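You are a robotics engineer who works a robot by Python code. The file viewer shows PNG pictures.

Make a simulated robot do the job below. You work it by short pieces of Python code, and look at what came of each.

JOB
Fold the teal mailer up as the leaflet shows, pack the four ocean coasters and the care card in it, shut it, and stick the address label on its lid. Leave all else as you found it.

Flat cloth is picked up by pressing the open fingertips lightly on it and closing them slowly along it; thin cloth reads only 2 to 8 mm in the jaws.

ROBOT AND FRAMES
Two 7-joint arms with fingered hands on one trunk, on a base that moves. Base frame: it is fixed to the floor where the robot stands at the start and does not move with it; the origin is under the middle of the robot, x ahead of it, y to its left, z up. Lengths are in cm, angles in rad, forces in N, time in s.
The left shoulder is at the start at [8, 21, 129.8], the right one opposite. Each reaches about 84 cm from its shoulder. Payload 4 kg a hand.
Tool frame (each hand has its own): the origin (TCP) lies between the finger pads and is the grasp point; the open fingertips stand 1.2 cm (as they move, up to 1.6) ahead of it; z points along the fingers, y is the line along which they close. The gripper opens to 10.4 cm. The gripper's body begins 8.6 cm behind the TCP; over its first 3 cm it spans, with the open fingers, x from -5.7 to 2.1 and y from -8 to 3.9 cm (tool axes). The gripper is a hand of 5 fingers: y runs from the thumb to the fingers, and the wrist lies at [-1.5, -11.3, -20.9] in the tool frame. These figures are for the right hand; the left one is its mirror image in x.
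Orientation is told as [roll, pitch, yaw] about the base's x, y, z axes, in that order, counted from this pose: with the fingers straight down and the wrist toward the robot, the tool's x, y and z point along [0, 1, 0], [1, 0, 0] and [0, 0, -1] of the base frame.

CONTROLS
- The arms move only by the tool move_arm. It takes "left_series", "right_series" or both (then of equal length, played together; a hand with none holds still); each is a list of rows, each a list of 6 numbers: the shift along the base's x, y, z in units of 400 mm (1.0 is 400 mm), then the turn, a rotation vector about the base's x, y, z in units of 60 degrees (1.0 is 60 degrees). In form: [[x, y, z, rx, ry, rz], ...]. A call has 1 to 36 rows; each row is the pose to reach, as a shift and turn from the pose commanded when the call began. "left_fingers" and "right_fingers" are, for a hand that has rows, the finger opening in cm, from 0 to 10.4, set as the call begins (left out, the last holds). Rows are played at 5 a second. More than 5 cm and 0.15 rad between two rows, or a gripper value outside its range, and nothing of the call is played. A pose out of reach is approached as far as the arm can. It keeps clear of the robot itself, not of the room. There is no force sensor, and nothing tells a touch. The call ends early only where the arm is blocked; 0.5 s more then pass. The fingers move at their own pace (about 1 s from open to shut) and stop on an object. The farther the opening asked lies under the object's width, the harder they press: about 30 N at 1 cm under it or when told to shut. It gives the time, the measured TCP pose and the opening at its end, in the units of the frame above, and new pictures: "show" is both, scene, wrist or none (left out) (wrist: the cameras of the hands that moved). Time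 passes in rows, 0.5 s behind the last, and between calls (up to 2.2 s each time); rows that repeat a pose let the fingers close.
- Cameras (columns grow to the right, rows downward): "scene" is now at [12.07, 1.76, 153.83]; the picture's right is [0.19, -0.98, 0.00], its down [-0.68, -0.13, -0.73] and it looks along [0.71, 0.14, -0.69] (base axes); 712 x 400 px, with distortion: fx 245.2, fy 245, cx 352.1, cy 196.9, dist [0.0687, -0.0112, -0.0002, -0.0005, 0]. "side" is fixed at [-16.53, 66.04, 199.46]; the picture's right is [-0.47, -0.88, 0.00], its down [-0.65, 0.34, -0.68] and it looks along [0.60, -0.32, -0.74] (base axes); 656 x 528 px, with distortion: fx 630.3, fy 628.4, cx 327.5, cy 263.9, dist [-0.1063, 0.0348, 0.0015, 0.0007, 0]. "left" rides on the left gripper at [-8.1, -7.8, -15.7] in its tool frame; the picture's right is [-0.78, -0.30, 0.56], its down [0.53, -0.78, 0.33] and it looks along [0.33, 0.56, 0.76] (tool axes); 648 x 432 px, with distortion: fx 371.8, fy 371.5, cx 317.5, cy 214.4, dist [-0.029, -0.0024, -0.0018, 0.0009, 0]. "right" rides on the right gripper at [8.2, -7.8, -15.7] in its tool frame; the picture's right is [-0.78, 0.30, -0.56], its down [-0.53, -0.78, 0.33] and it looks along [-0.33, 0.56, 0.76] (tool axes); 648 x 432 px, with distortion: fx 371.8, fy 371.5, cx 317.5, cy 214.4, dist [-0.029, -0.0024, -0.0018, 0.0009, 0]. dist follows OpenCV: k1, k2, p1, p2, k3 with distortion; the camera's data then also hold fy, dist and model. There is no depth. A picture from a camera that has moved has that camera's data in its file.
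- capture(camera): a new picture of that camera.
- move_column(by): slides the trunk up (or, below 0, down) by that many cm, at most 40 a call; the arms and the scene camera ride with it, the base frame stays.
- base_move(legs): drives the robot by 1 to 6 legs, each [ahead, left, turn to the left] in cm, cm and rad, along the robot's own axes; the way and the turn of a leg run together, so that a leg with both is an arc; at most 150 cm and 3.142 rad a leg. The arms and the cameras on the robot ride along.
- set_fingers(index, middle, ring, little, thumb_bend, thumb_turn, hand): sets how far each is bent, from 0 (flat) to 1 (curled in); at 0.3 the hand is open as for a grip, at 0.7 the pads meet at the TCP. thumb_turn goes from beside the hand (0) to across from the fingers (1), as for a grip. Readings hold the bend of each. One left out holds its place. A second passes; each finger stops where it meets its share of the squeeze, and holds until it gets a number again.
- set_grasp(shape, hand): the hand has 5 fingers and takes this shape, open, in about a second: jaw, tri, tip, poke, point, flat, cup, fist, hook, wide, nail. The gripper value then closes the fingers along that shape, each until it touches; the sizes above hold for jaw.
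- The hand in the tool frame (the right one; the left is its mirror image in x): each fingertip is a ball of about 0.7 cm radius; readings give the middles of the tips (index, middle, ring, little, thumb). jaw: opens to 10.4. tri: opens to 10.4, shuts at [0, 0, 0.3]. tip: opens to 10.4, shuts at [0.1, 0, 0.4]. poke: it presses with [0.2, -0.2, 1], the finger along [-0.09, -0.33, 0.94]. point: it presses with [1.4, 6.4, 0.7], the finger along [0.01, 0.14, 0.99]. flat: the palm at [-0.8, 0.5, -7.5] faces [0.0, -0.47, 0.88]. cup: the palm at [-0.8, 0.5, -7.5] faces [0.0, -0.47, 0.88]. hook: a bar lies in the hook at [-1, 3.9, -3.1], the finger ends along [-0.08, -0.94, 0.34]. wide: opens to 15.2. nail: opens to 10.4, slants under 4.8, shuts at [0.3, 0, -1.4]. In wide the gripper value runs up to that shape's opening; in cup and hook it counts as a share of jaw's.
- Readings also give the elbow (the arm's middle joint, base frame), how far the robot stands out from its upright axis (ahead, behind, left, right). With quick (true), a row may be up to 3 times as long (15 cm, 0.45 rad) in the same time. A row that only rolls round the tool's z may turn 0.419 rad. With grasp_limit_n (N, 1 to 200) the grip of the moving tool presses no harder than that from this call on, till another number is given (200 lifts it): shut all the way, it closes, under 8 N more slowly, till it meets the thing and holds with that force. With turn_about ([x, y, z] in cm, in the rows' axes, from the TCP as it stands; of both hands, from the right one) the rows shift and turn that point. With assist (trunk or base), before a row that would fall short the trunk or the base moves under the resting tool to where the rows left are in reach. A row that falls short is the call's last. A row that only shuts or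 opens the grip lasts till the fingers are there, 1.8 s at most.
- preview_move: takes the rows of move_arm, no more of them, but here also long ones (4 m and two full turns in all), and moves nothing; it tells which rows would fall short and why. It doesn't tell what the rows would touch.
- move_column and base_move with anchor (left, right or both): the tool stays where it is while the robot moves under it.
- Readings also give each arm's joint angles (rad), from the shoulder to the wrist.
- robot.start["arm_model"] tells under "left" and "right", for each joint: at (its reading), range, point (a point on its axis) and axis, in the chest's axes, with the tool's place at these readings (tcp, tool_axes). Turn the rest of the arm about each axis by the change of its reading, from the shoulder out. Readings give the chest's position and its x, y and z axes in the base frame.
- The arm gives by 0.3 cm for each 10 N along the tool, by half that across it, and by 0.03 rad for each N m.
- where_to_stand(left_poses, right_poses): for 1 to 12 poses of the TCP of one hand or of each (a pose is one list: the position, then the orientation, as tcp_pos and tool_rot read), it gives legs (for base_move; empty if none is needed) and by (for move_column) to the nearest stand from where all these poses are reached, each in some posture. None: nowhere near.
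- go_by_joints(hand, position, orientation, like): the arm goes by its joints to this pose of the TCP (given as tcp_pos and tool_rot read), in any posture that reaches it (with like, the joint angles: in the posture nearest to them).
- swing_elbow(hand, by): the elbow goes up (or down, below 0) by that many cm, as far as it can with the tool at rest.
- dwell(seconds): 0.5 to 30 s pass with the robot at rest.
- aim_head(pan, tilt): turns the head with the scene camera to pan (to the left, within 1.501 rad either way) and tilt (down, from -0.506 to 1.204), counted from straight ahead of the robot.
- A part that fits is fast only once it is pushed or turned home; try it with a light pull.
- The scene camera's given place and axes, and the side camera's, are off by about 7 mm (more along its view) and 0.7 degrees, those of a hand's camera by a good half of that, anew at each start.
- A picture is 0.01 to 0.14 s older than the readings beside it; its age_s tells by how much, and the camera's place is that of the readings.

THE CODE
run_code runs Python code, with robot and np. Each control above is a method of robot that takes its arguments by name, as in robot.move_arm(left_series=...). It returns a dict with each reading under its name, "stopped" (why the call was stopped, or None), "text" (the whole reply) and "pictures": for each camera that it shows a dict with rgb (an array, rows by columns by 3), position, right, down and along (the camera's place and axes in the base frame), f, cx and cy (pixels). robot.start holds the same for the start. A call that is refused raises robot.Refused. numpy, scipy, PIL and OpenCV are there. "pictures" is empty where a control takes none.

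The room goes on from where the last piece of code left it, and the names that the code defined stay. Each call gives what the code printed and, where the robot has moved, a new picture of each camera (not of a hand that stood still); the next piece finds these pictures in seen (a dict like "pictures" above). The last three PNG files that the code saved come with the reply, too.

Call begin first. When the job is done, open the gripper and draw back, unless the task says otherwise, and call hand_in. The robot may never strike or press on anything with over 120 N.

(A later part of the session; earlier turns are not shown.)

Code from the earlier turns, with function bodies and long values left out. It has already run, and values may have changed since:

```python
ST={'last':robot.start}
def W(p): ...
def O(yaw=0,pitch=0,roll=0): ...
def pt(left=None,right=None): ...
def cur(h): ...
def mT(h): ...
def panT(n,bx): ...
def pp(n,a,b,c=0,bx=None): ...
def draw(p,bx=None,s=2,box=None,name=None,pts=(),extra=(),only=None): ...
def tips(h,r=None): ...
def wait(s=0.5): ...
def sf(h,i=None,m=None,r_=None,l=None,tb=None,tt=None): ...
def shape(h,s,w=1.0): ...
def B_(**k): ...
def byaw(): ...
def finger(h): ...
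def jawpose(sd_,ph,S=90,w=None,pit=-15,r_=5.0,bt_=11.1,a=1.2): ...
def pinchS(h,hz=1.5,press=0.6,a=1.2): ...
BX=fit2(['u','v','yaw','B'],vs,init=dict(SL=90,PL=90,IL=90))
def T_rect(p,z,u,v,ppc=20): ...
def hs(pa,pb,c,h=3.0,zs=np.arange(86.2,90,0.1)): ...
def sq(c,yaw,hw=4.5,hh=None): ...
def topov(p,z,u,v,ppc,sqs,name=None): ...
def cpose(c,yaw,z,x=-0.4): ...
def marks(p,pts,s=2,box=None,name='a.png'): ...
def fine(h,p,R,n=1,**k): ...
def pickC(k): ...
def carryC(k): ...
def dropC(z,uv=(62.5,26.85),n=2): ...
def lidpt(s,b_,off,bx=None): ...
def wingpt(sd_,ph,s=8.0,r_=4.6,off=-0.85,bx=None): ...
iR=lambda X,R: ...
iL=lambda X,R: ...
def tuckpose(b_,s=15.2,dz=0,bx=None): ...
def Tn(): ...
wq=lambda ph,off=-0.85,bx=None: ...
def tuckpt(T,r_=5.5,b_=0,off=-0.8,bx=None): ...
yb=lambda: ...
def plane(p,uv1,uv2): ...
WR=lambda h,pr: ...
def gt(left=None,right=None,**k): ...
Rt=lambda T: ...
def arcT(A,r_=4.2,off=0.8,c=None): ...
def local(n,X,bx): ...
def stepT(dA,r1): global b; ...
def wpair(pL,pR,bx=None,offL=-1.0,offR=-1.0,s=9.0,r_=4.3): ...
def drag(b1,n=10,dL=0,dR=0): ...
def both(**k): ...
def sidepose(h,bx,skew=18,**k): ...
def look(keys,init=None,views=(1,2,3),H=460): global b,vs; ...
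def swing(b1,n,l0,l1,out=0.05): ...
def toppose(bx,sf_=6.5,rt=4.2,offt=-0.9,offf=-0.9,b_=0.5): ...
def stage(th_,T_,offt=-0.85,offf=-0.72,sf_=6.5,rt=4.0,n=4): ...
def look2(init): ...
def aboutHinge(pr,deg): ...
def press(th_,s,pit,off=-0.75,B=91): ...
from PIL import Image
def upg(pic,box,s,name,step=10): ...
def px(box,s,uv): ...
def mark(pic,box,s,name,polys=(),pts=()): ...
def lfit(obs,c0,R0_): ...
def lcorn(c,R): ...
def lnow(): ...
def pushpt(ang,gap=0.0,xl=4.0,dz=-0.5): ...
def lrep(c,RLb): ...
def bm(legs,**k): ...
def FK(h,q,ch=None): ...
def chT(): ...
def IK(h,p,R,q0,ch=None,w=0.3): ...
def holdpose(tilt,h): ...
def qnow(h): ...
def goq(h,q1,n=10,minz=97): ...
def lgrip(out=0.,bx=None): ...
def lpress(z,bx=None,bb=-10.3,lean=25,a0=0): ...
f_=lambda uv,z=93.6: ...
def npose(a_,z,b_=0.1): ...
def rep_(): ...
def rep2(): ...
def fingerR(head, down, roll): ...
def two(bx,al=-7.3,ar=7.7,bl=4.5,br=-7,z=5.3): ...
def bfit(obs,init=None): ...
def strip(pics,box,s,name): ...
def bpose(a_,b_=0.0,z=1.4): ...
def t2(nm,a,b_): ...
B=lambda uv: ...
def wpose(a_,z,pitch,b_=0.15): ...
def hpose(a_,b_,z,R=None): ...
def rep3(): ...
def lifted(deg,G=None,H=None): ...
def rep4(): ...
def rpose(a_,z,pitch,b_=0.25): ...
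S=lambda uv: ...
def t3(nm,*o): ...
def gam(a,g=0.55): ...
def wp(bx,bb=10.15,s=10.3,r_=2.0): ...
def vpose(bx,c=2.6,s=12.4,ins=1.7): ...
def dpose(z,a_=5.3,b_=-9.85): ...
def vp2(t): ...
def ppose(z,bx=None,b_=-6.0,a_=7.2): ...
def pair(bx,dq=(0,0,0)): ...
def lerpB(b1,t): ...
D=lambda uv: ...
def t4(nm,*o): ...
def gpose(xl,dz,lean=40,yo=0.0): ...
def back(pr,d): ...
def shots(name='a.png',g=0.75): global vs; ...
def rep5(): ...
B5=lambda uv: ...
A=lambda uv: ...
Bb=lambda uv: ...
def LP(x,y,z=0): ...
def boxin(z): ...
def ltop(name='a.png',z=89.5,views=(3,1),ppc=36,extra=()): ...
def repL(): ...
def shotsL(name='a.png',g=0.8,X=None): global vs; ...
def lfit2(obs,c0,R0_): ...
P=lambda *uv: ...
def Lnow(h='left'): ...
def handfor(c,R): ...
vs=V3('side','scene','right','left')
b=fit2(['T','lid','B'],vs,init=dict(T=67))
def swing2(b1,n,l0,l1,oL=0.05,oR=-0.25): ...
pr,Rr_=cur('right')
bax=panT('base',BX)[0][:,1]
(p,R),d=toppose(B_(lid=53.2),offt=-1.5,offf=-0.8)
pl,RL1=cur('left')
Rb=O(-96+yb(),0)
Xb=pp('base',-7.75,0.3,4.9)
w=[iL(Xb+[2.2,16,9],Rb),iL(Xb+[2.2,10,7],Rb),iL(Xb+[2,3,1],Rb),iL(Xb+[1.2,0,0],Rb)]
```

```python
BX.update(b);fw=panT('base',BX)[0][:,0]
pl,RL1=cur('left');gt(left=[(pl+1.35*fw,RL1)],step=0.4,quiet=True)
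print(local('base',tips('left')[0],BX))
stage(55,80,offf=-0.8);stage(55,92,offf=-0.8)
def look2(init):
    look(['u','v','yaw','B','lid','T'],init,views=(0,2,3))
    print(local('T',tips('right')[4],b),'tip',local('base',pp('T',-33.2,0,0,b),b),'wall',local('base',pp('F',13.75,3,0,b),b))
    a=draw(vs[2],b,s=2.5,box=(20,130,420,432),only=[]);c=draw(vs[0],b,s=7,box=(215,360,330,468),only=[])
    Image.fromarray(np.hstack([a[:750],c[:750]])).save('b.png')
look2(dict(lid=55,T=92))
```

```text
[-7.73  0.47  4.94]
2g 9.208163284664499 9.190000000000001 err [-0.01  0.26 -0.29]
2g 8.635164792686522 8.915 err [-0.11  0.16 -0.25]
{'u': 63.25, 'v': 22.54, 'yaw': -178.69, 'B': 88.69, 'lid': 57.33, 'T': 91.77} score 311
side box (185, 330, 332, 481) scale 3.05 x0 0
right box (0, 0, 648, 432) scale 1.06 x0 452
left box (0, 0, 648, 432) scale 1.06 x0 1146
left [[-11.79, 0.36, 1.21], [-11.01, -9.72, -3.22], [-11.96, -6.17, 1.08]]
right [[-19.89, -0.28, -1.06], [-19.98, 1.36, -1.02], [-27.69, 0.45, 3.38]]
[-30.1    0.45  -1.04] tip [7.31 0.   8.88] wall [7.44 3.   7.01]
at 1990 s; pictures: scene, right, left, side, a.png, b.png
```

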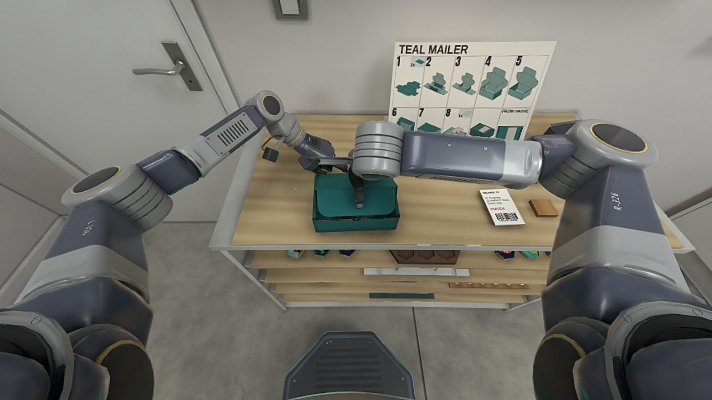

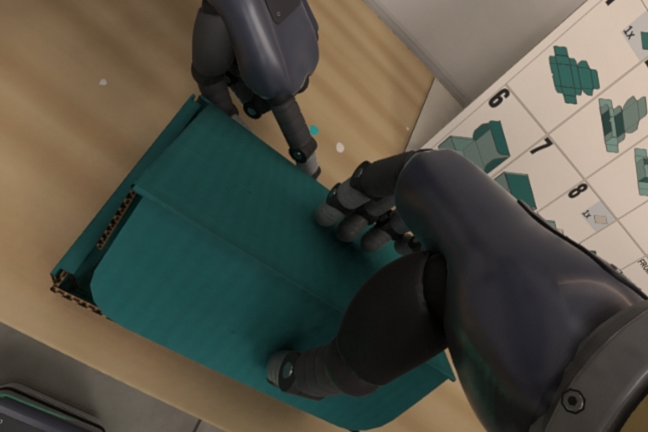

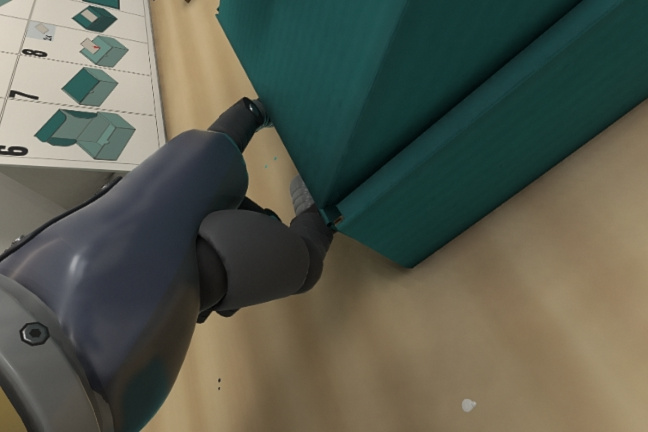

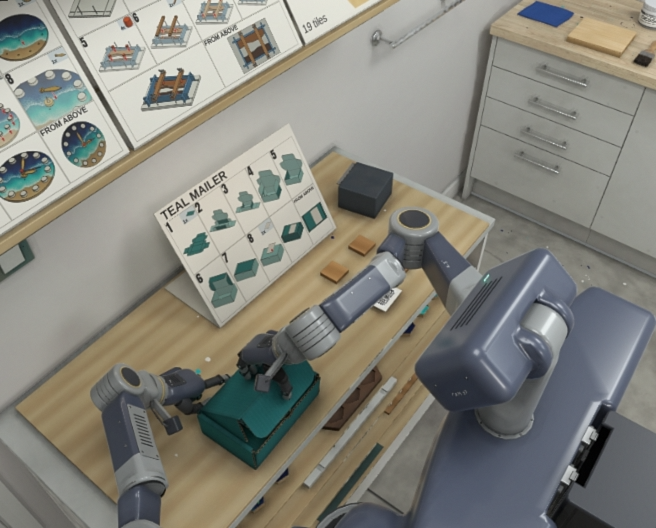

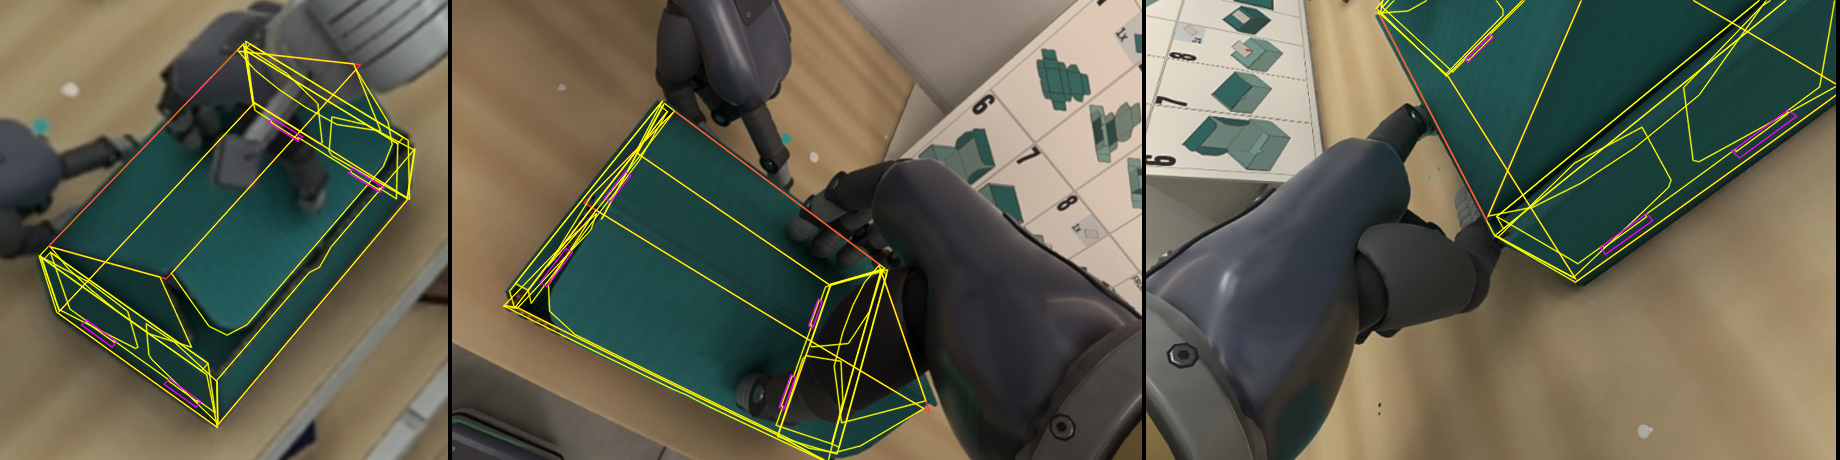

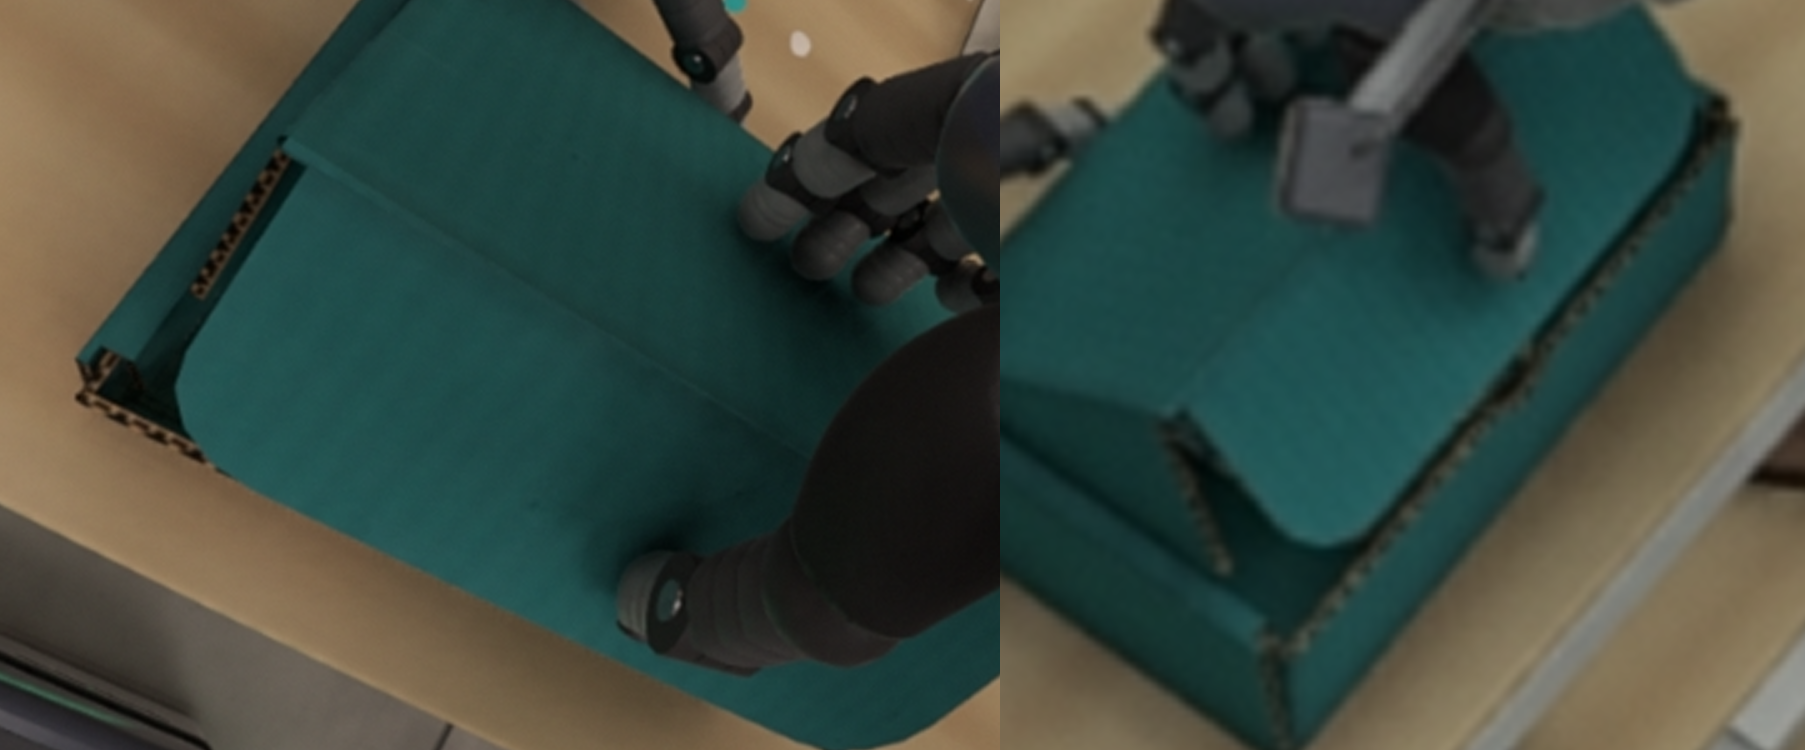

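```python
BX.update(b);BX.update(yaw=-178.3)
stage(56.5,101,offf=-0.85,rt=3.6,sf_=6.3);stage(57.5,109,offf=-0.85,rt=3.6,sf_=6.3)
look2(dict(lid=58,T=105))
```

```text
2g 8.177538625482963 7.9399999999999995 err [ 0.01  0.08 -0.08]
2g 7.745024462685701 7.8149999999999995 err [ 0.03 -0.05 -0.16]
{'u': 63.45, 'v': 22.52, 'yaw': -178.13, 'B': 88.45, 'lid': 60.37, 'T': 102.94} score 318
side box (184, 330, 331, 481) scale 3.05 x0 0
right box (0, 0, 648, 432) scale 1.06 x0 452
left box (0, 0, 648, 432) scale 1.06 x0 1146
left [[-12.06, 0.4, 1.44], [-10.99, -9.65, -3.01], [-12.18, -6.13, 1.26]]
right [[-20.14, -0.09, -0.86], [-20.08, 1.6, -0.92], [-26.69, 0.47, 3.33]]
[-30.01   0.47  -0.69] tip [ 6.21 -0.    7.68] wall [7.44 3.   7.01]
at 1993 s; pictures: scene, right, side, a.png, b.png
```

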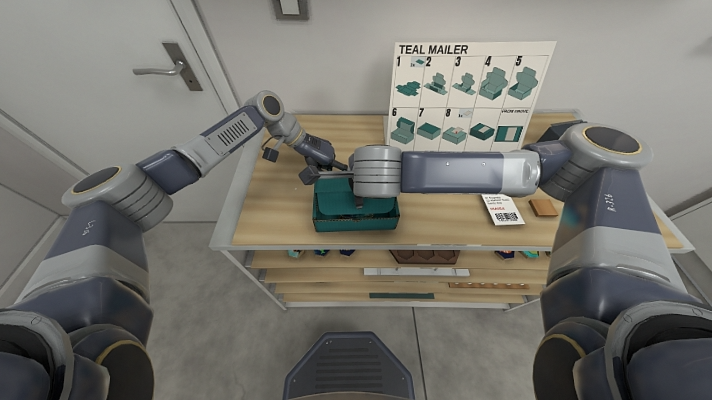

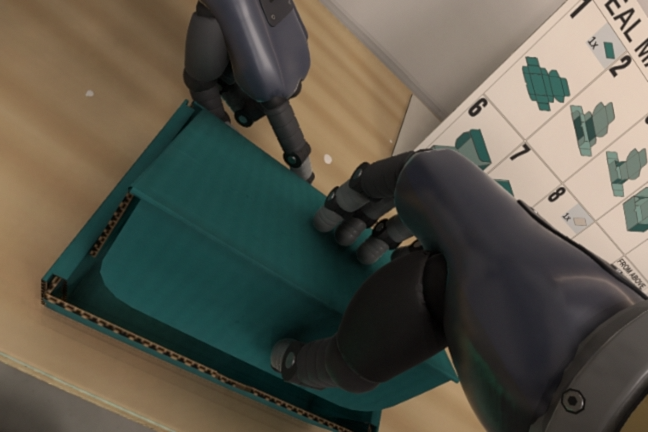

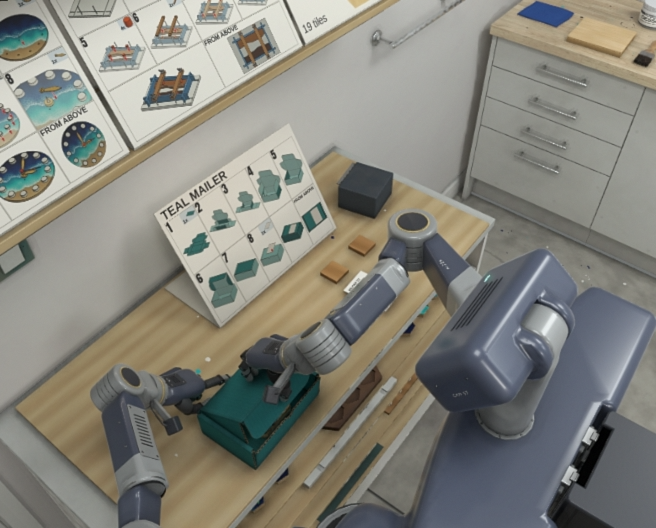

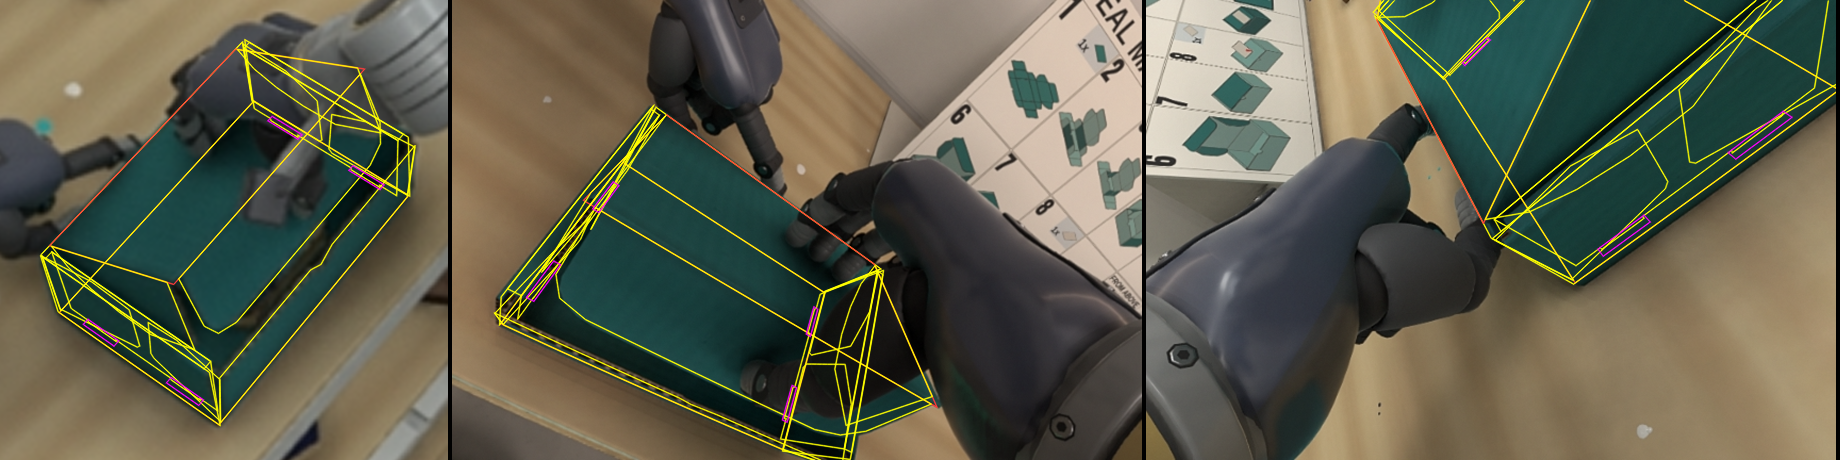

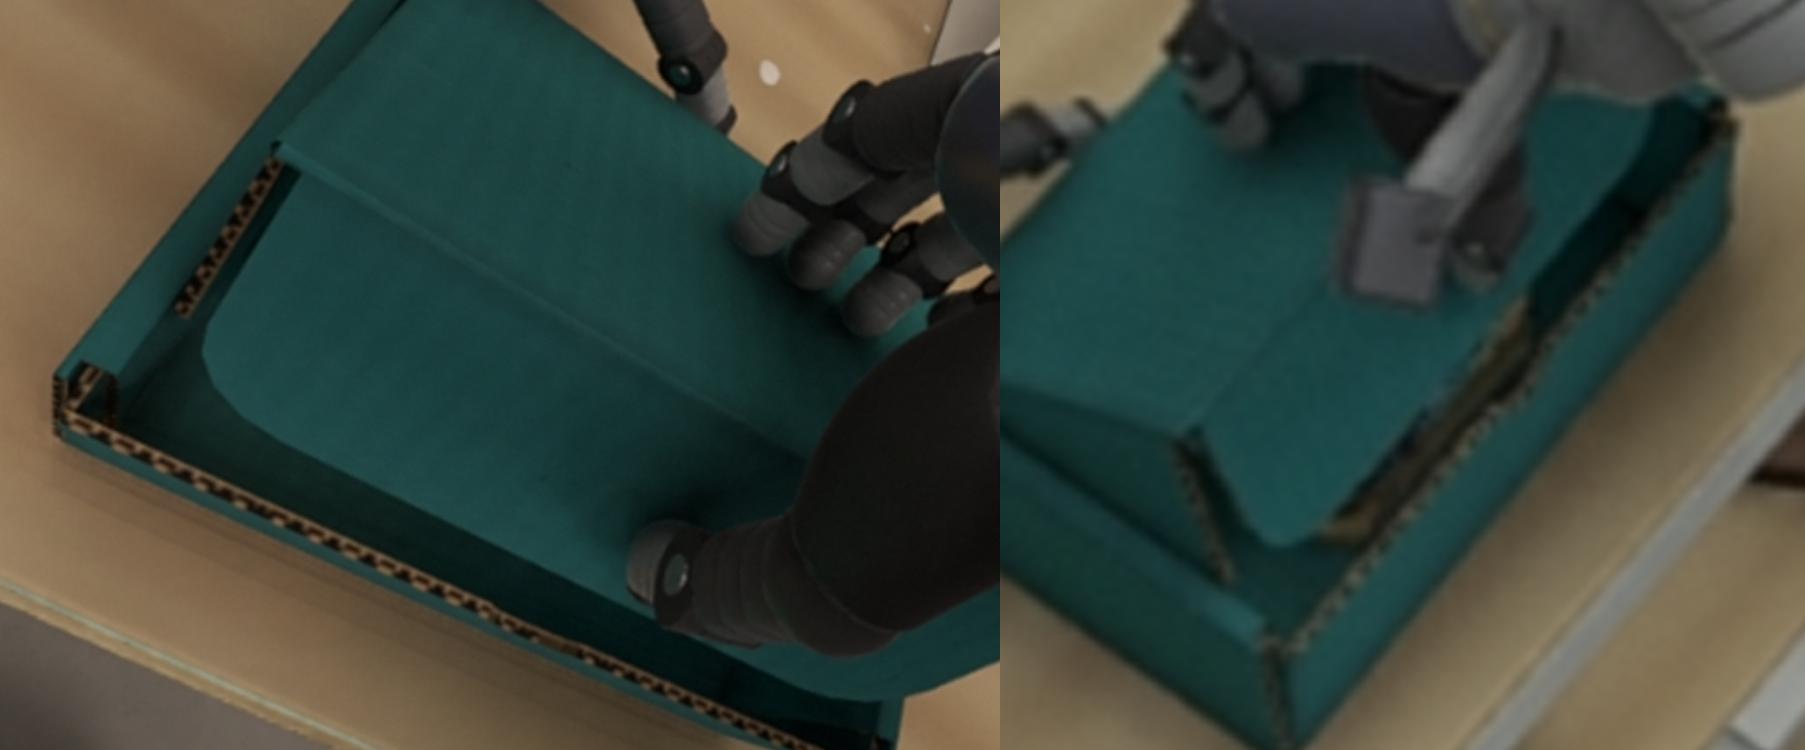

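```python
BX.update(b);c0=cur('right')
gt(right=[aboutHinge(c0,d_) for d_ in (1.5,3,4.5)],step=0.5)
assert mT('right')[0][2]-cur('right')[0][2]<0.3
gt(right=[aboutHinge(c0,d_) for d_ in (6,7.2,8.3)],step=0.5)
look2(dict(lid=68,T=103))
print(local('base',tips('right')[4],b))
```

```text
right tcpT [61.2  22.01 97.01] err [ 0.03  0.03 -0.16] rerr° [-0.2 -0.2  0.2] w 6.29 q [ 0.39  1.47 -1.64  2.02  0.68 -1.58  1.61] elbT [ 51.  -9. 117.]
  right tcpT [60.84 22.09 96.35] err [-0.1   0.12 -0.2 ] rerr° [ 0.1 -0.   0.1] w 6.24 q [ 0.38  1.45 -1.7   2.06  0.57 -1.59  1.67] elbT [ 51. -10. 116.]
{'u': 63.34, 'v': 22.55, 'yaw': -178.22, 'B': 87.39, 'lid': 69.7, 'T': 101.75} score 269
side box (184, 330, 331, 481) scale 3.05 x0 0
right box (0, 0, 648, 432) scale 1.06 x0 452
left box (0, 0, 648, 432) scale 1.06 x0 1146
left [[-12.31, 0.43, 1.67], [-10.62, -9.62, -2.57], [-12.41, -6.09, 1.48]]
right [[-20.2, -0.25, -0.74], [-20.21, 1.45, -0.8], [-26.82, 0.41, 3.4]]
[-30.07   0.41  -0.76] tip [ 6.15 -0.    5.81] wall [7.44 3.   7.01]
[6.29 0.41 9.03]
at 1995 s; pictures: scene, right, side, a.png, b.png
```

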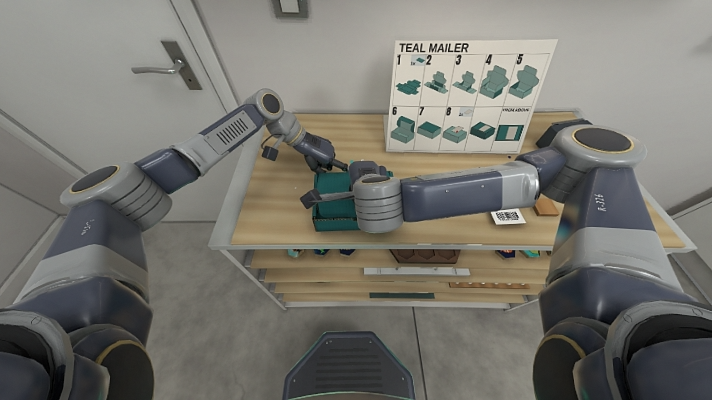

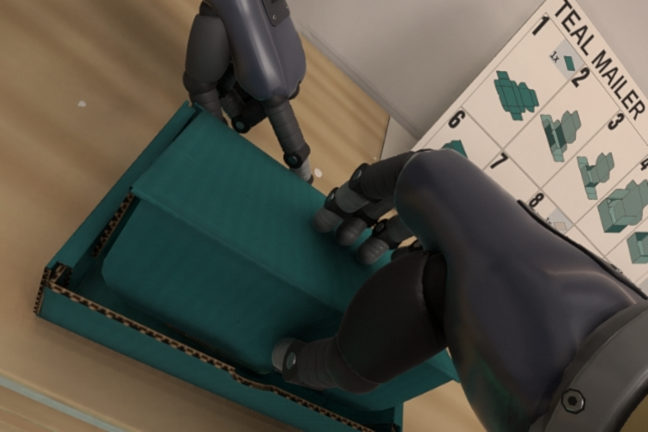

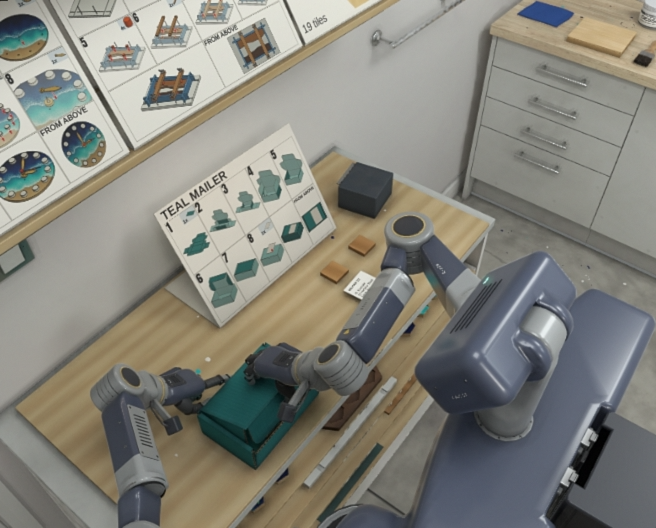

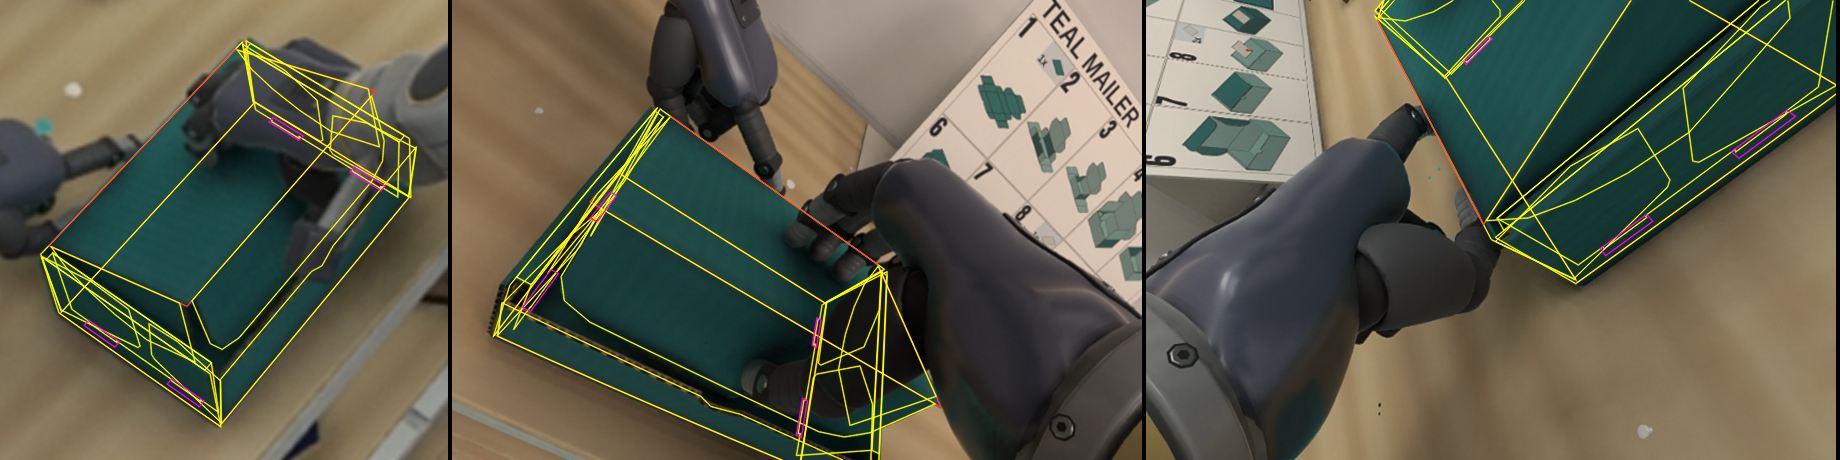

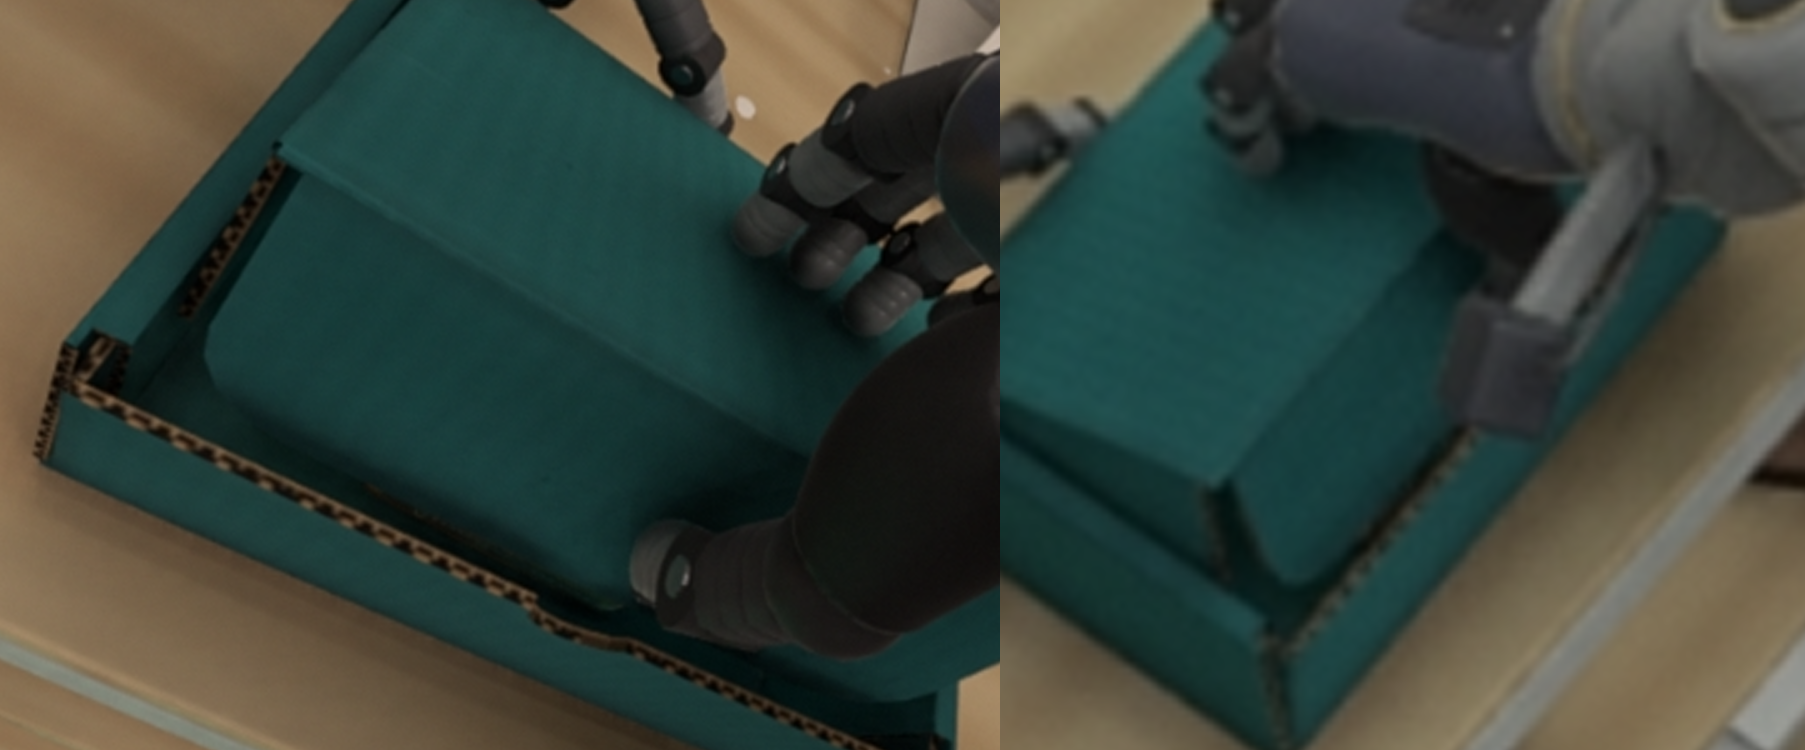

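```python
BX.update(b)
r=sf('right',tb=0.25);print(r['right_fingertips'],r['right_bend'])
t_=np.array(r['right_fingertips']);FO=(t_[0]+t_[1])/2
p,R=cur('right');X=p+R@FO;q=local('lid',X,BX);print(q,local('lid',np.mean(tips('right')[:2],0),BX))
pit0=np.degrees(np.arcsin(R[2,1]));print(pit0)
print(press(BX['lid'],-13.8-q[0],pit0,q[2],B=BX['B'])[0],p)
gt(right=[press(70,6.8,12,B=89),press(72,7.4,5,B=89),press(75,8,0,B=89),press(78,8.5,-3,B=89)],step=0.6)
look2(dict(lid=78,T=95,B=89))
```

```text
[[0.63, 3.92, 0.44], [-1.14, 3.97, 0.4], [-2.7, 3.45, -0.02], [-4.28, 3.62, -1.17], [-0.46, -6.46, -0.1]] [0.46, 0.45, 0.5, 0.49, 0.28, 1.0]
[-20.18   0.77  -0.99] [-20.08   0.65  -0.82]
10.290768422679617
[60.93 22.13 96.55] [60.94 21.97 96.55]
  right tcpT [58.25 21.99 96.49] err [ 0.11 -0.05 -0.23] rerr° [ 0.1 -0.2  0. ] w 8.91 q [ 0.39  1.45 -1.57  2.01  0.86 -1.63  1.55] elbT [ 51.  -9. 116.]
{'u': 63.21, 'v': 22.61, 'yaw': -177.71, 'B': 91.69, 'lid': 79.46, 'T': 91.39} score 279
side box (185, 331, 332, 482) scale 3.05 x0 0
right box (0, 0, 648, 432) scale 1.06 x0 452
left box (0, 0, 648, 432) scale 1.06 x0 1146
left [[-12.1, 0.56, 1.89], [-9.35, -9.46, -1.82], [-12.09, -5.97, 1.68]]
right [[-21.65, -0.18, -1.22], [-21.31, 1.54, -1.5], [-32.04, 0.83, -0.65]]
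[-25.97   0.83  -5.27] tip [7.14 0.   2.69] wall [7.44 3.   7.01]
at 1998 s; pictures: scene, right, side, a.png, b.png
```

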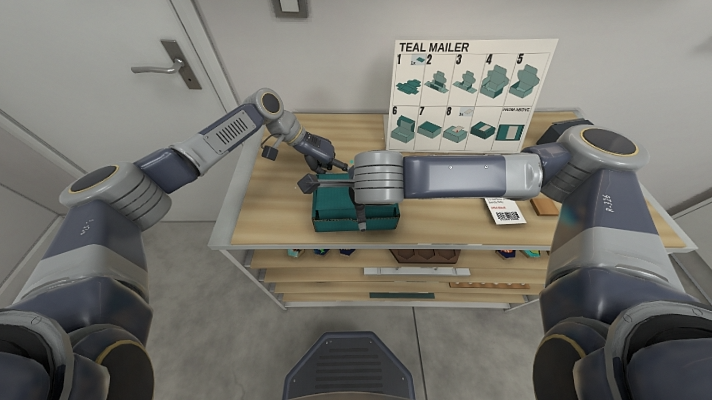

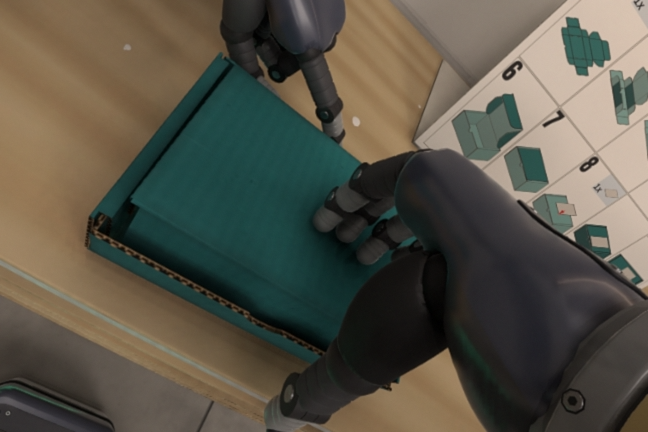

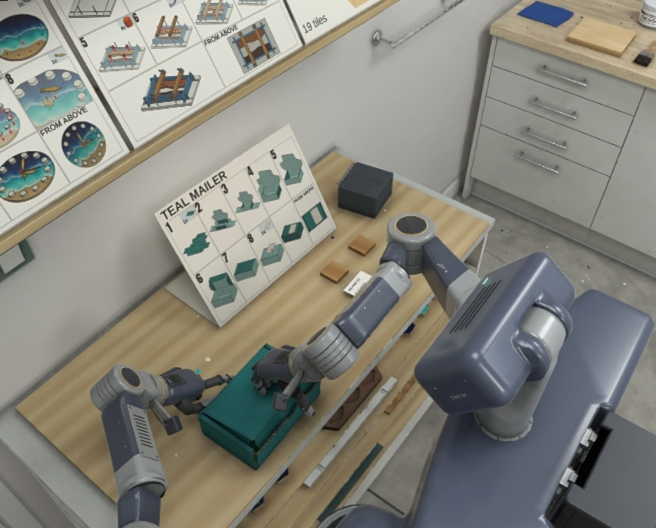

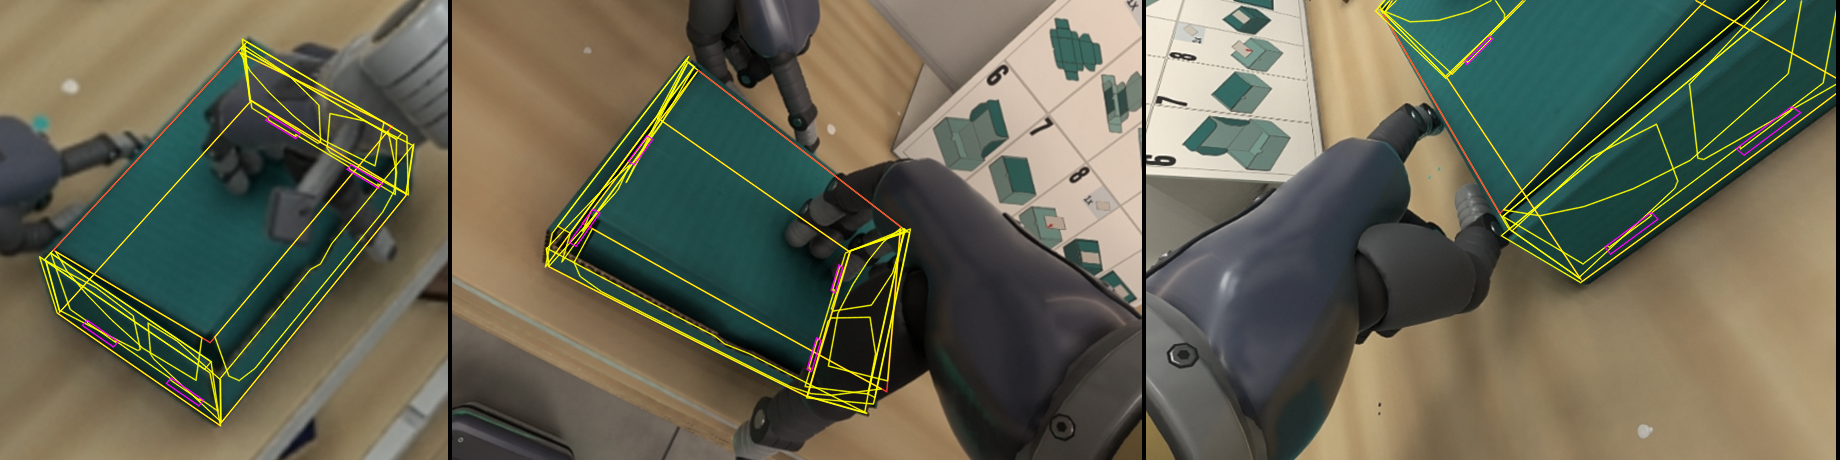

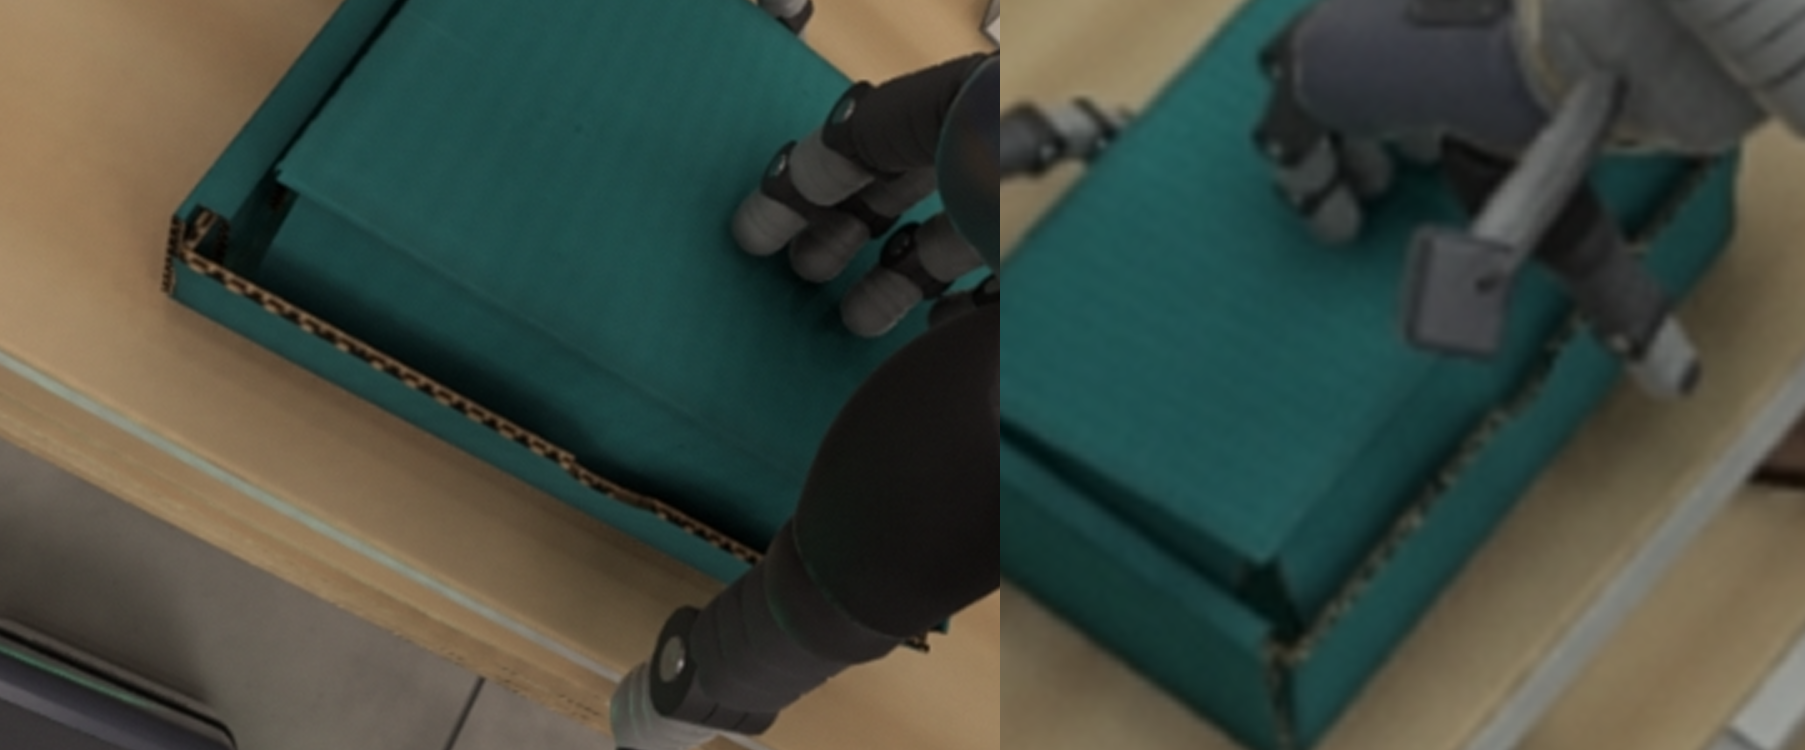

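```python
BX.update(u=63.25,v=22.58,yaw=-177.8,B=90.5,lid=79,T=93)
for th_,s in ((81,9),(84,9.7),(87,10.3),(89,10.5),(90.5,10.5)):
    gt(right=[press(th_,s,-5,B=90.5)],step=0.4,quiet=True)
    e=mT('right')[0]-cur('right')[0];print(th_,e.round(2),np.array(tips('right'))[:2,2].round(2),ST['last']['right_bend'])
    if e[2]>0.3: break
look2(dict(lid=90,T=90,B=90))
```

```text
81 [ 0.06 -0.01 -0.16] [95.35 95.51] [0.45, 0.44, 0.5, 0.49, 0.3, 1.0]
84 [-0.02  0.08 -0.11] [95.01 95.2 ] [0.45, 0.45, 0.5, 0.49, 0.34, 1.0]
87 [-0.04  0.02 -0.16] [94.48 94.67] [0.45, 0.45, 0.5, 0.49, 0.34, 1.0]
89 [-0.01  0.   -0.21] [94.13 94.26] [0.45, 0.45, 0.5, 0.49, 0.34, 1.0]
90.5 [-0.01  0.08 -0.05] [93.99 94.16] [0.45, 0.45, 0.5, 0.49, 0.34, 1.0]
{'u': 63.07, 'v': 22.65, 'yaw': -178.77, 'B': 90.3, 'lid': 92.77, 'T': 92.14} score 238
side box (185, 331, 332, 482) scale 3.05 x0 0
right box (0, 0, 648, 432) scale 1.06 x0 452
left box (0, 0, 648, 432) scale 1.06 x0 1146
left [[-12.57, 0.47, 2.18], [-9.3, -9.61, -0.89], [-12.64, -6.06, 1.97]]
right [[-24.16, -0.18, -1.1], [-24.06, 1.42, -1.26], [-34.34, 1.05, -3.01]]
[-23.46   1.05  -7.47] tip [ 5.68 -0.   -0.02] wall [7.44 3.   7.01]
at 2002 s; pictures: scene, right, side, a.png, b.png
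```

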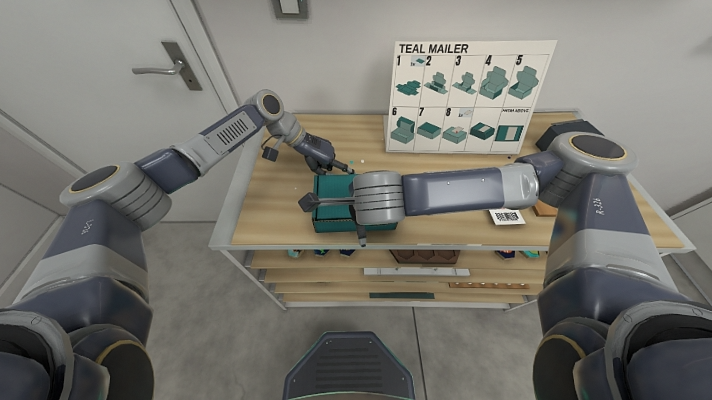

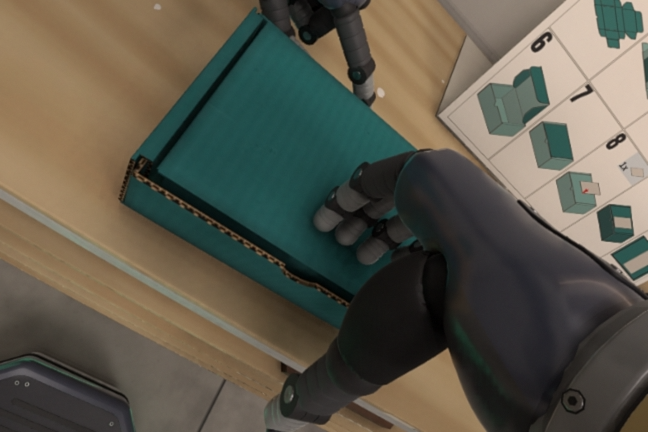

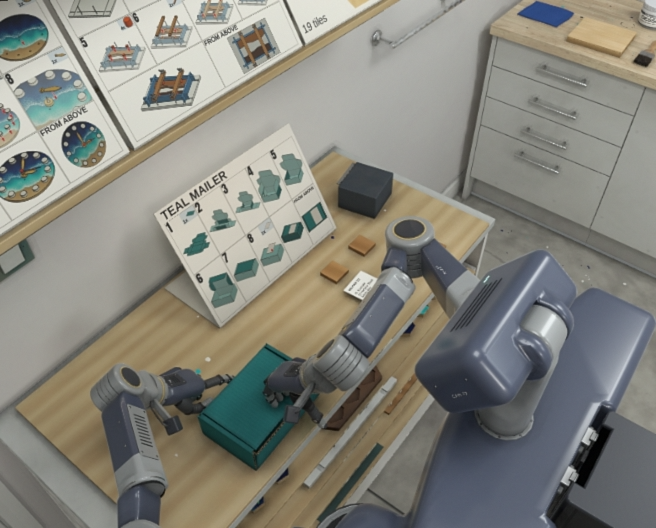

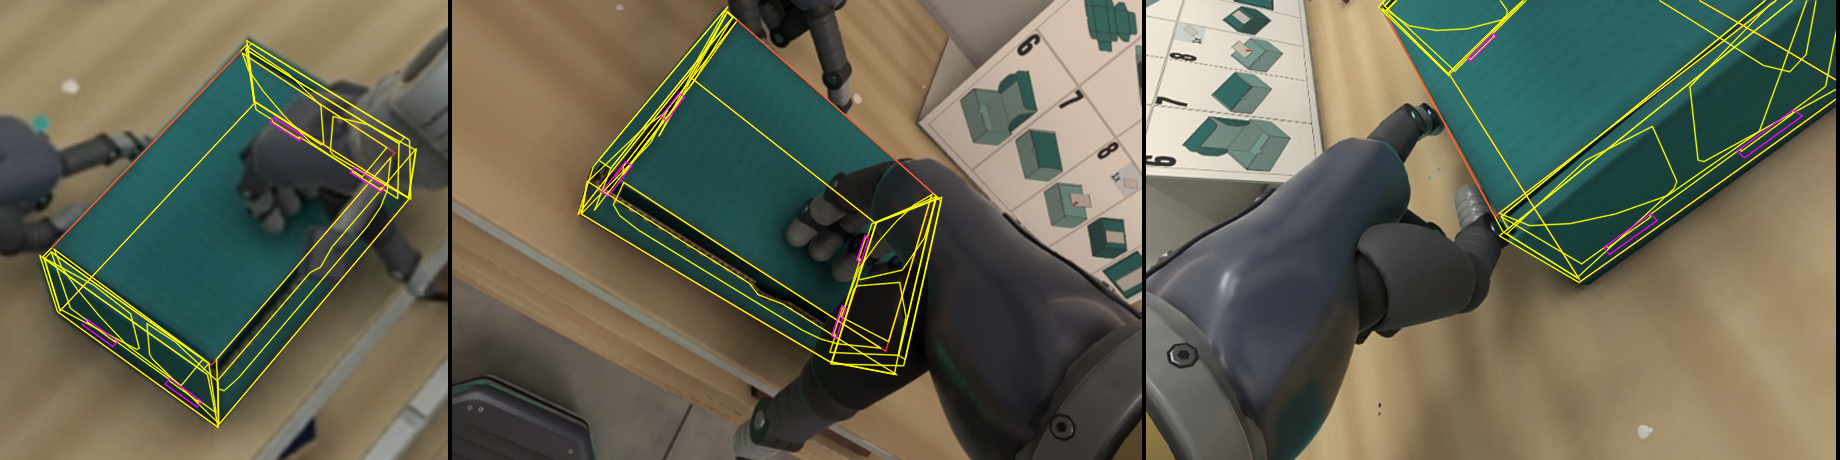

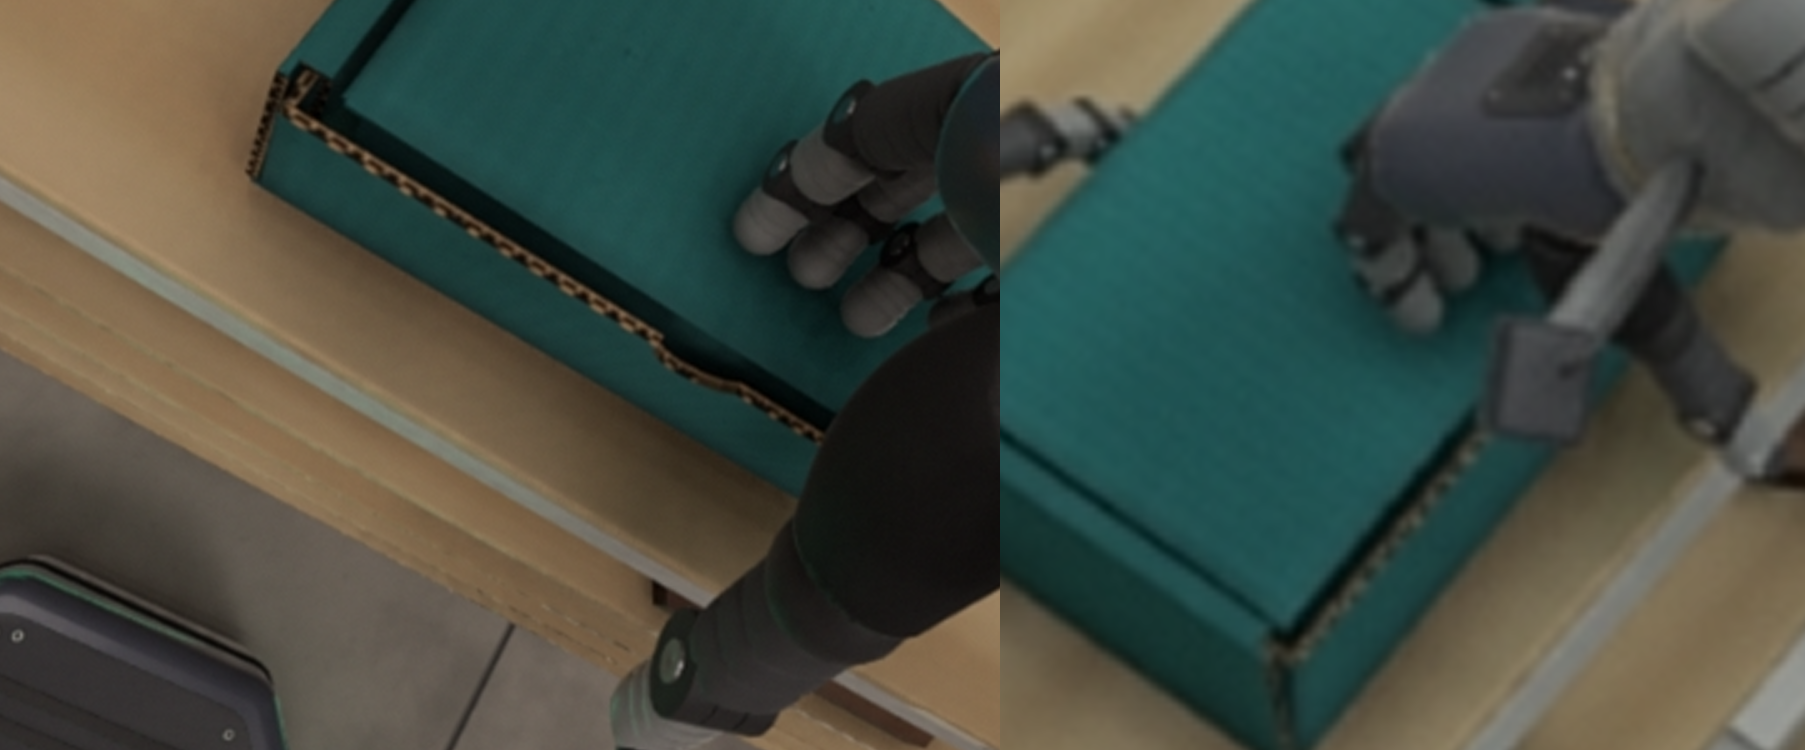

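```python
gt(right=[press(91.6,10.5,-5,B=90.5)],step=0.2,quiet=True)
e=mT('right')[0]-cur('right')[0];print(e.round(2),np.array(tips('right'))[:2,2].round(2),ST['last']['right_bend'])
p,R=cur('right')
gt(right=[(p+[0,0,1.0],R),(p+[0,0,2.5],R)],step=0.25)
wait(1.0)
look2(dict(lid=90,T=90,B=90))
```

```text
[0.06 0.11 0.11] [94.   94.09] [0.46, 0.45, 0.5, 0.49, 0.34, 1.0]
  right tcpT [55.49 21.95 96.84] err [ 0.    0.01 -0.24] rerr° [ 0.  -0.1  0.1] w 8.75 q [ 0.38  1.45 -1.55  2.07  0.9  -1.68  1.59] elbT [ 51.  -9. 116.]
{'u': 63.08, 'v': 22.74, 'yaw': -178.21, 'B': 88.95, 'lid': 93.22, 'T': 91.24} score 256
side box (185, 331, 332, 483) scale 3.03 x0 0
right box (0, 0, 648, 432) scale 1.06 x0 449
left box (0, 0, 648, 432) scale 1.06 x0 1143
left [[-12.7, 0.63, 2.18], [-9.37, -9.42, -0.95], [-12.7, -5.9, 1.97]]
right [[-24.45, -0.02, -3.05], [-24.29, 1.65, -3.12], [-34.43, 1.07, -4.82]]
[-21.77   1.07  -7.58] tip [ 5.73 -0.    0.17] wall [7.44 3.   7.01]
at 2006 s; pictures: scene, right, side, a.png, b.png
```

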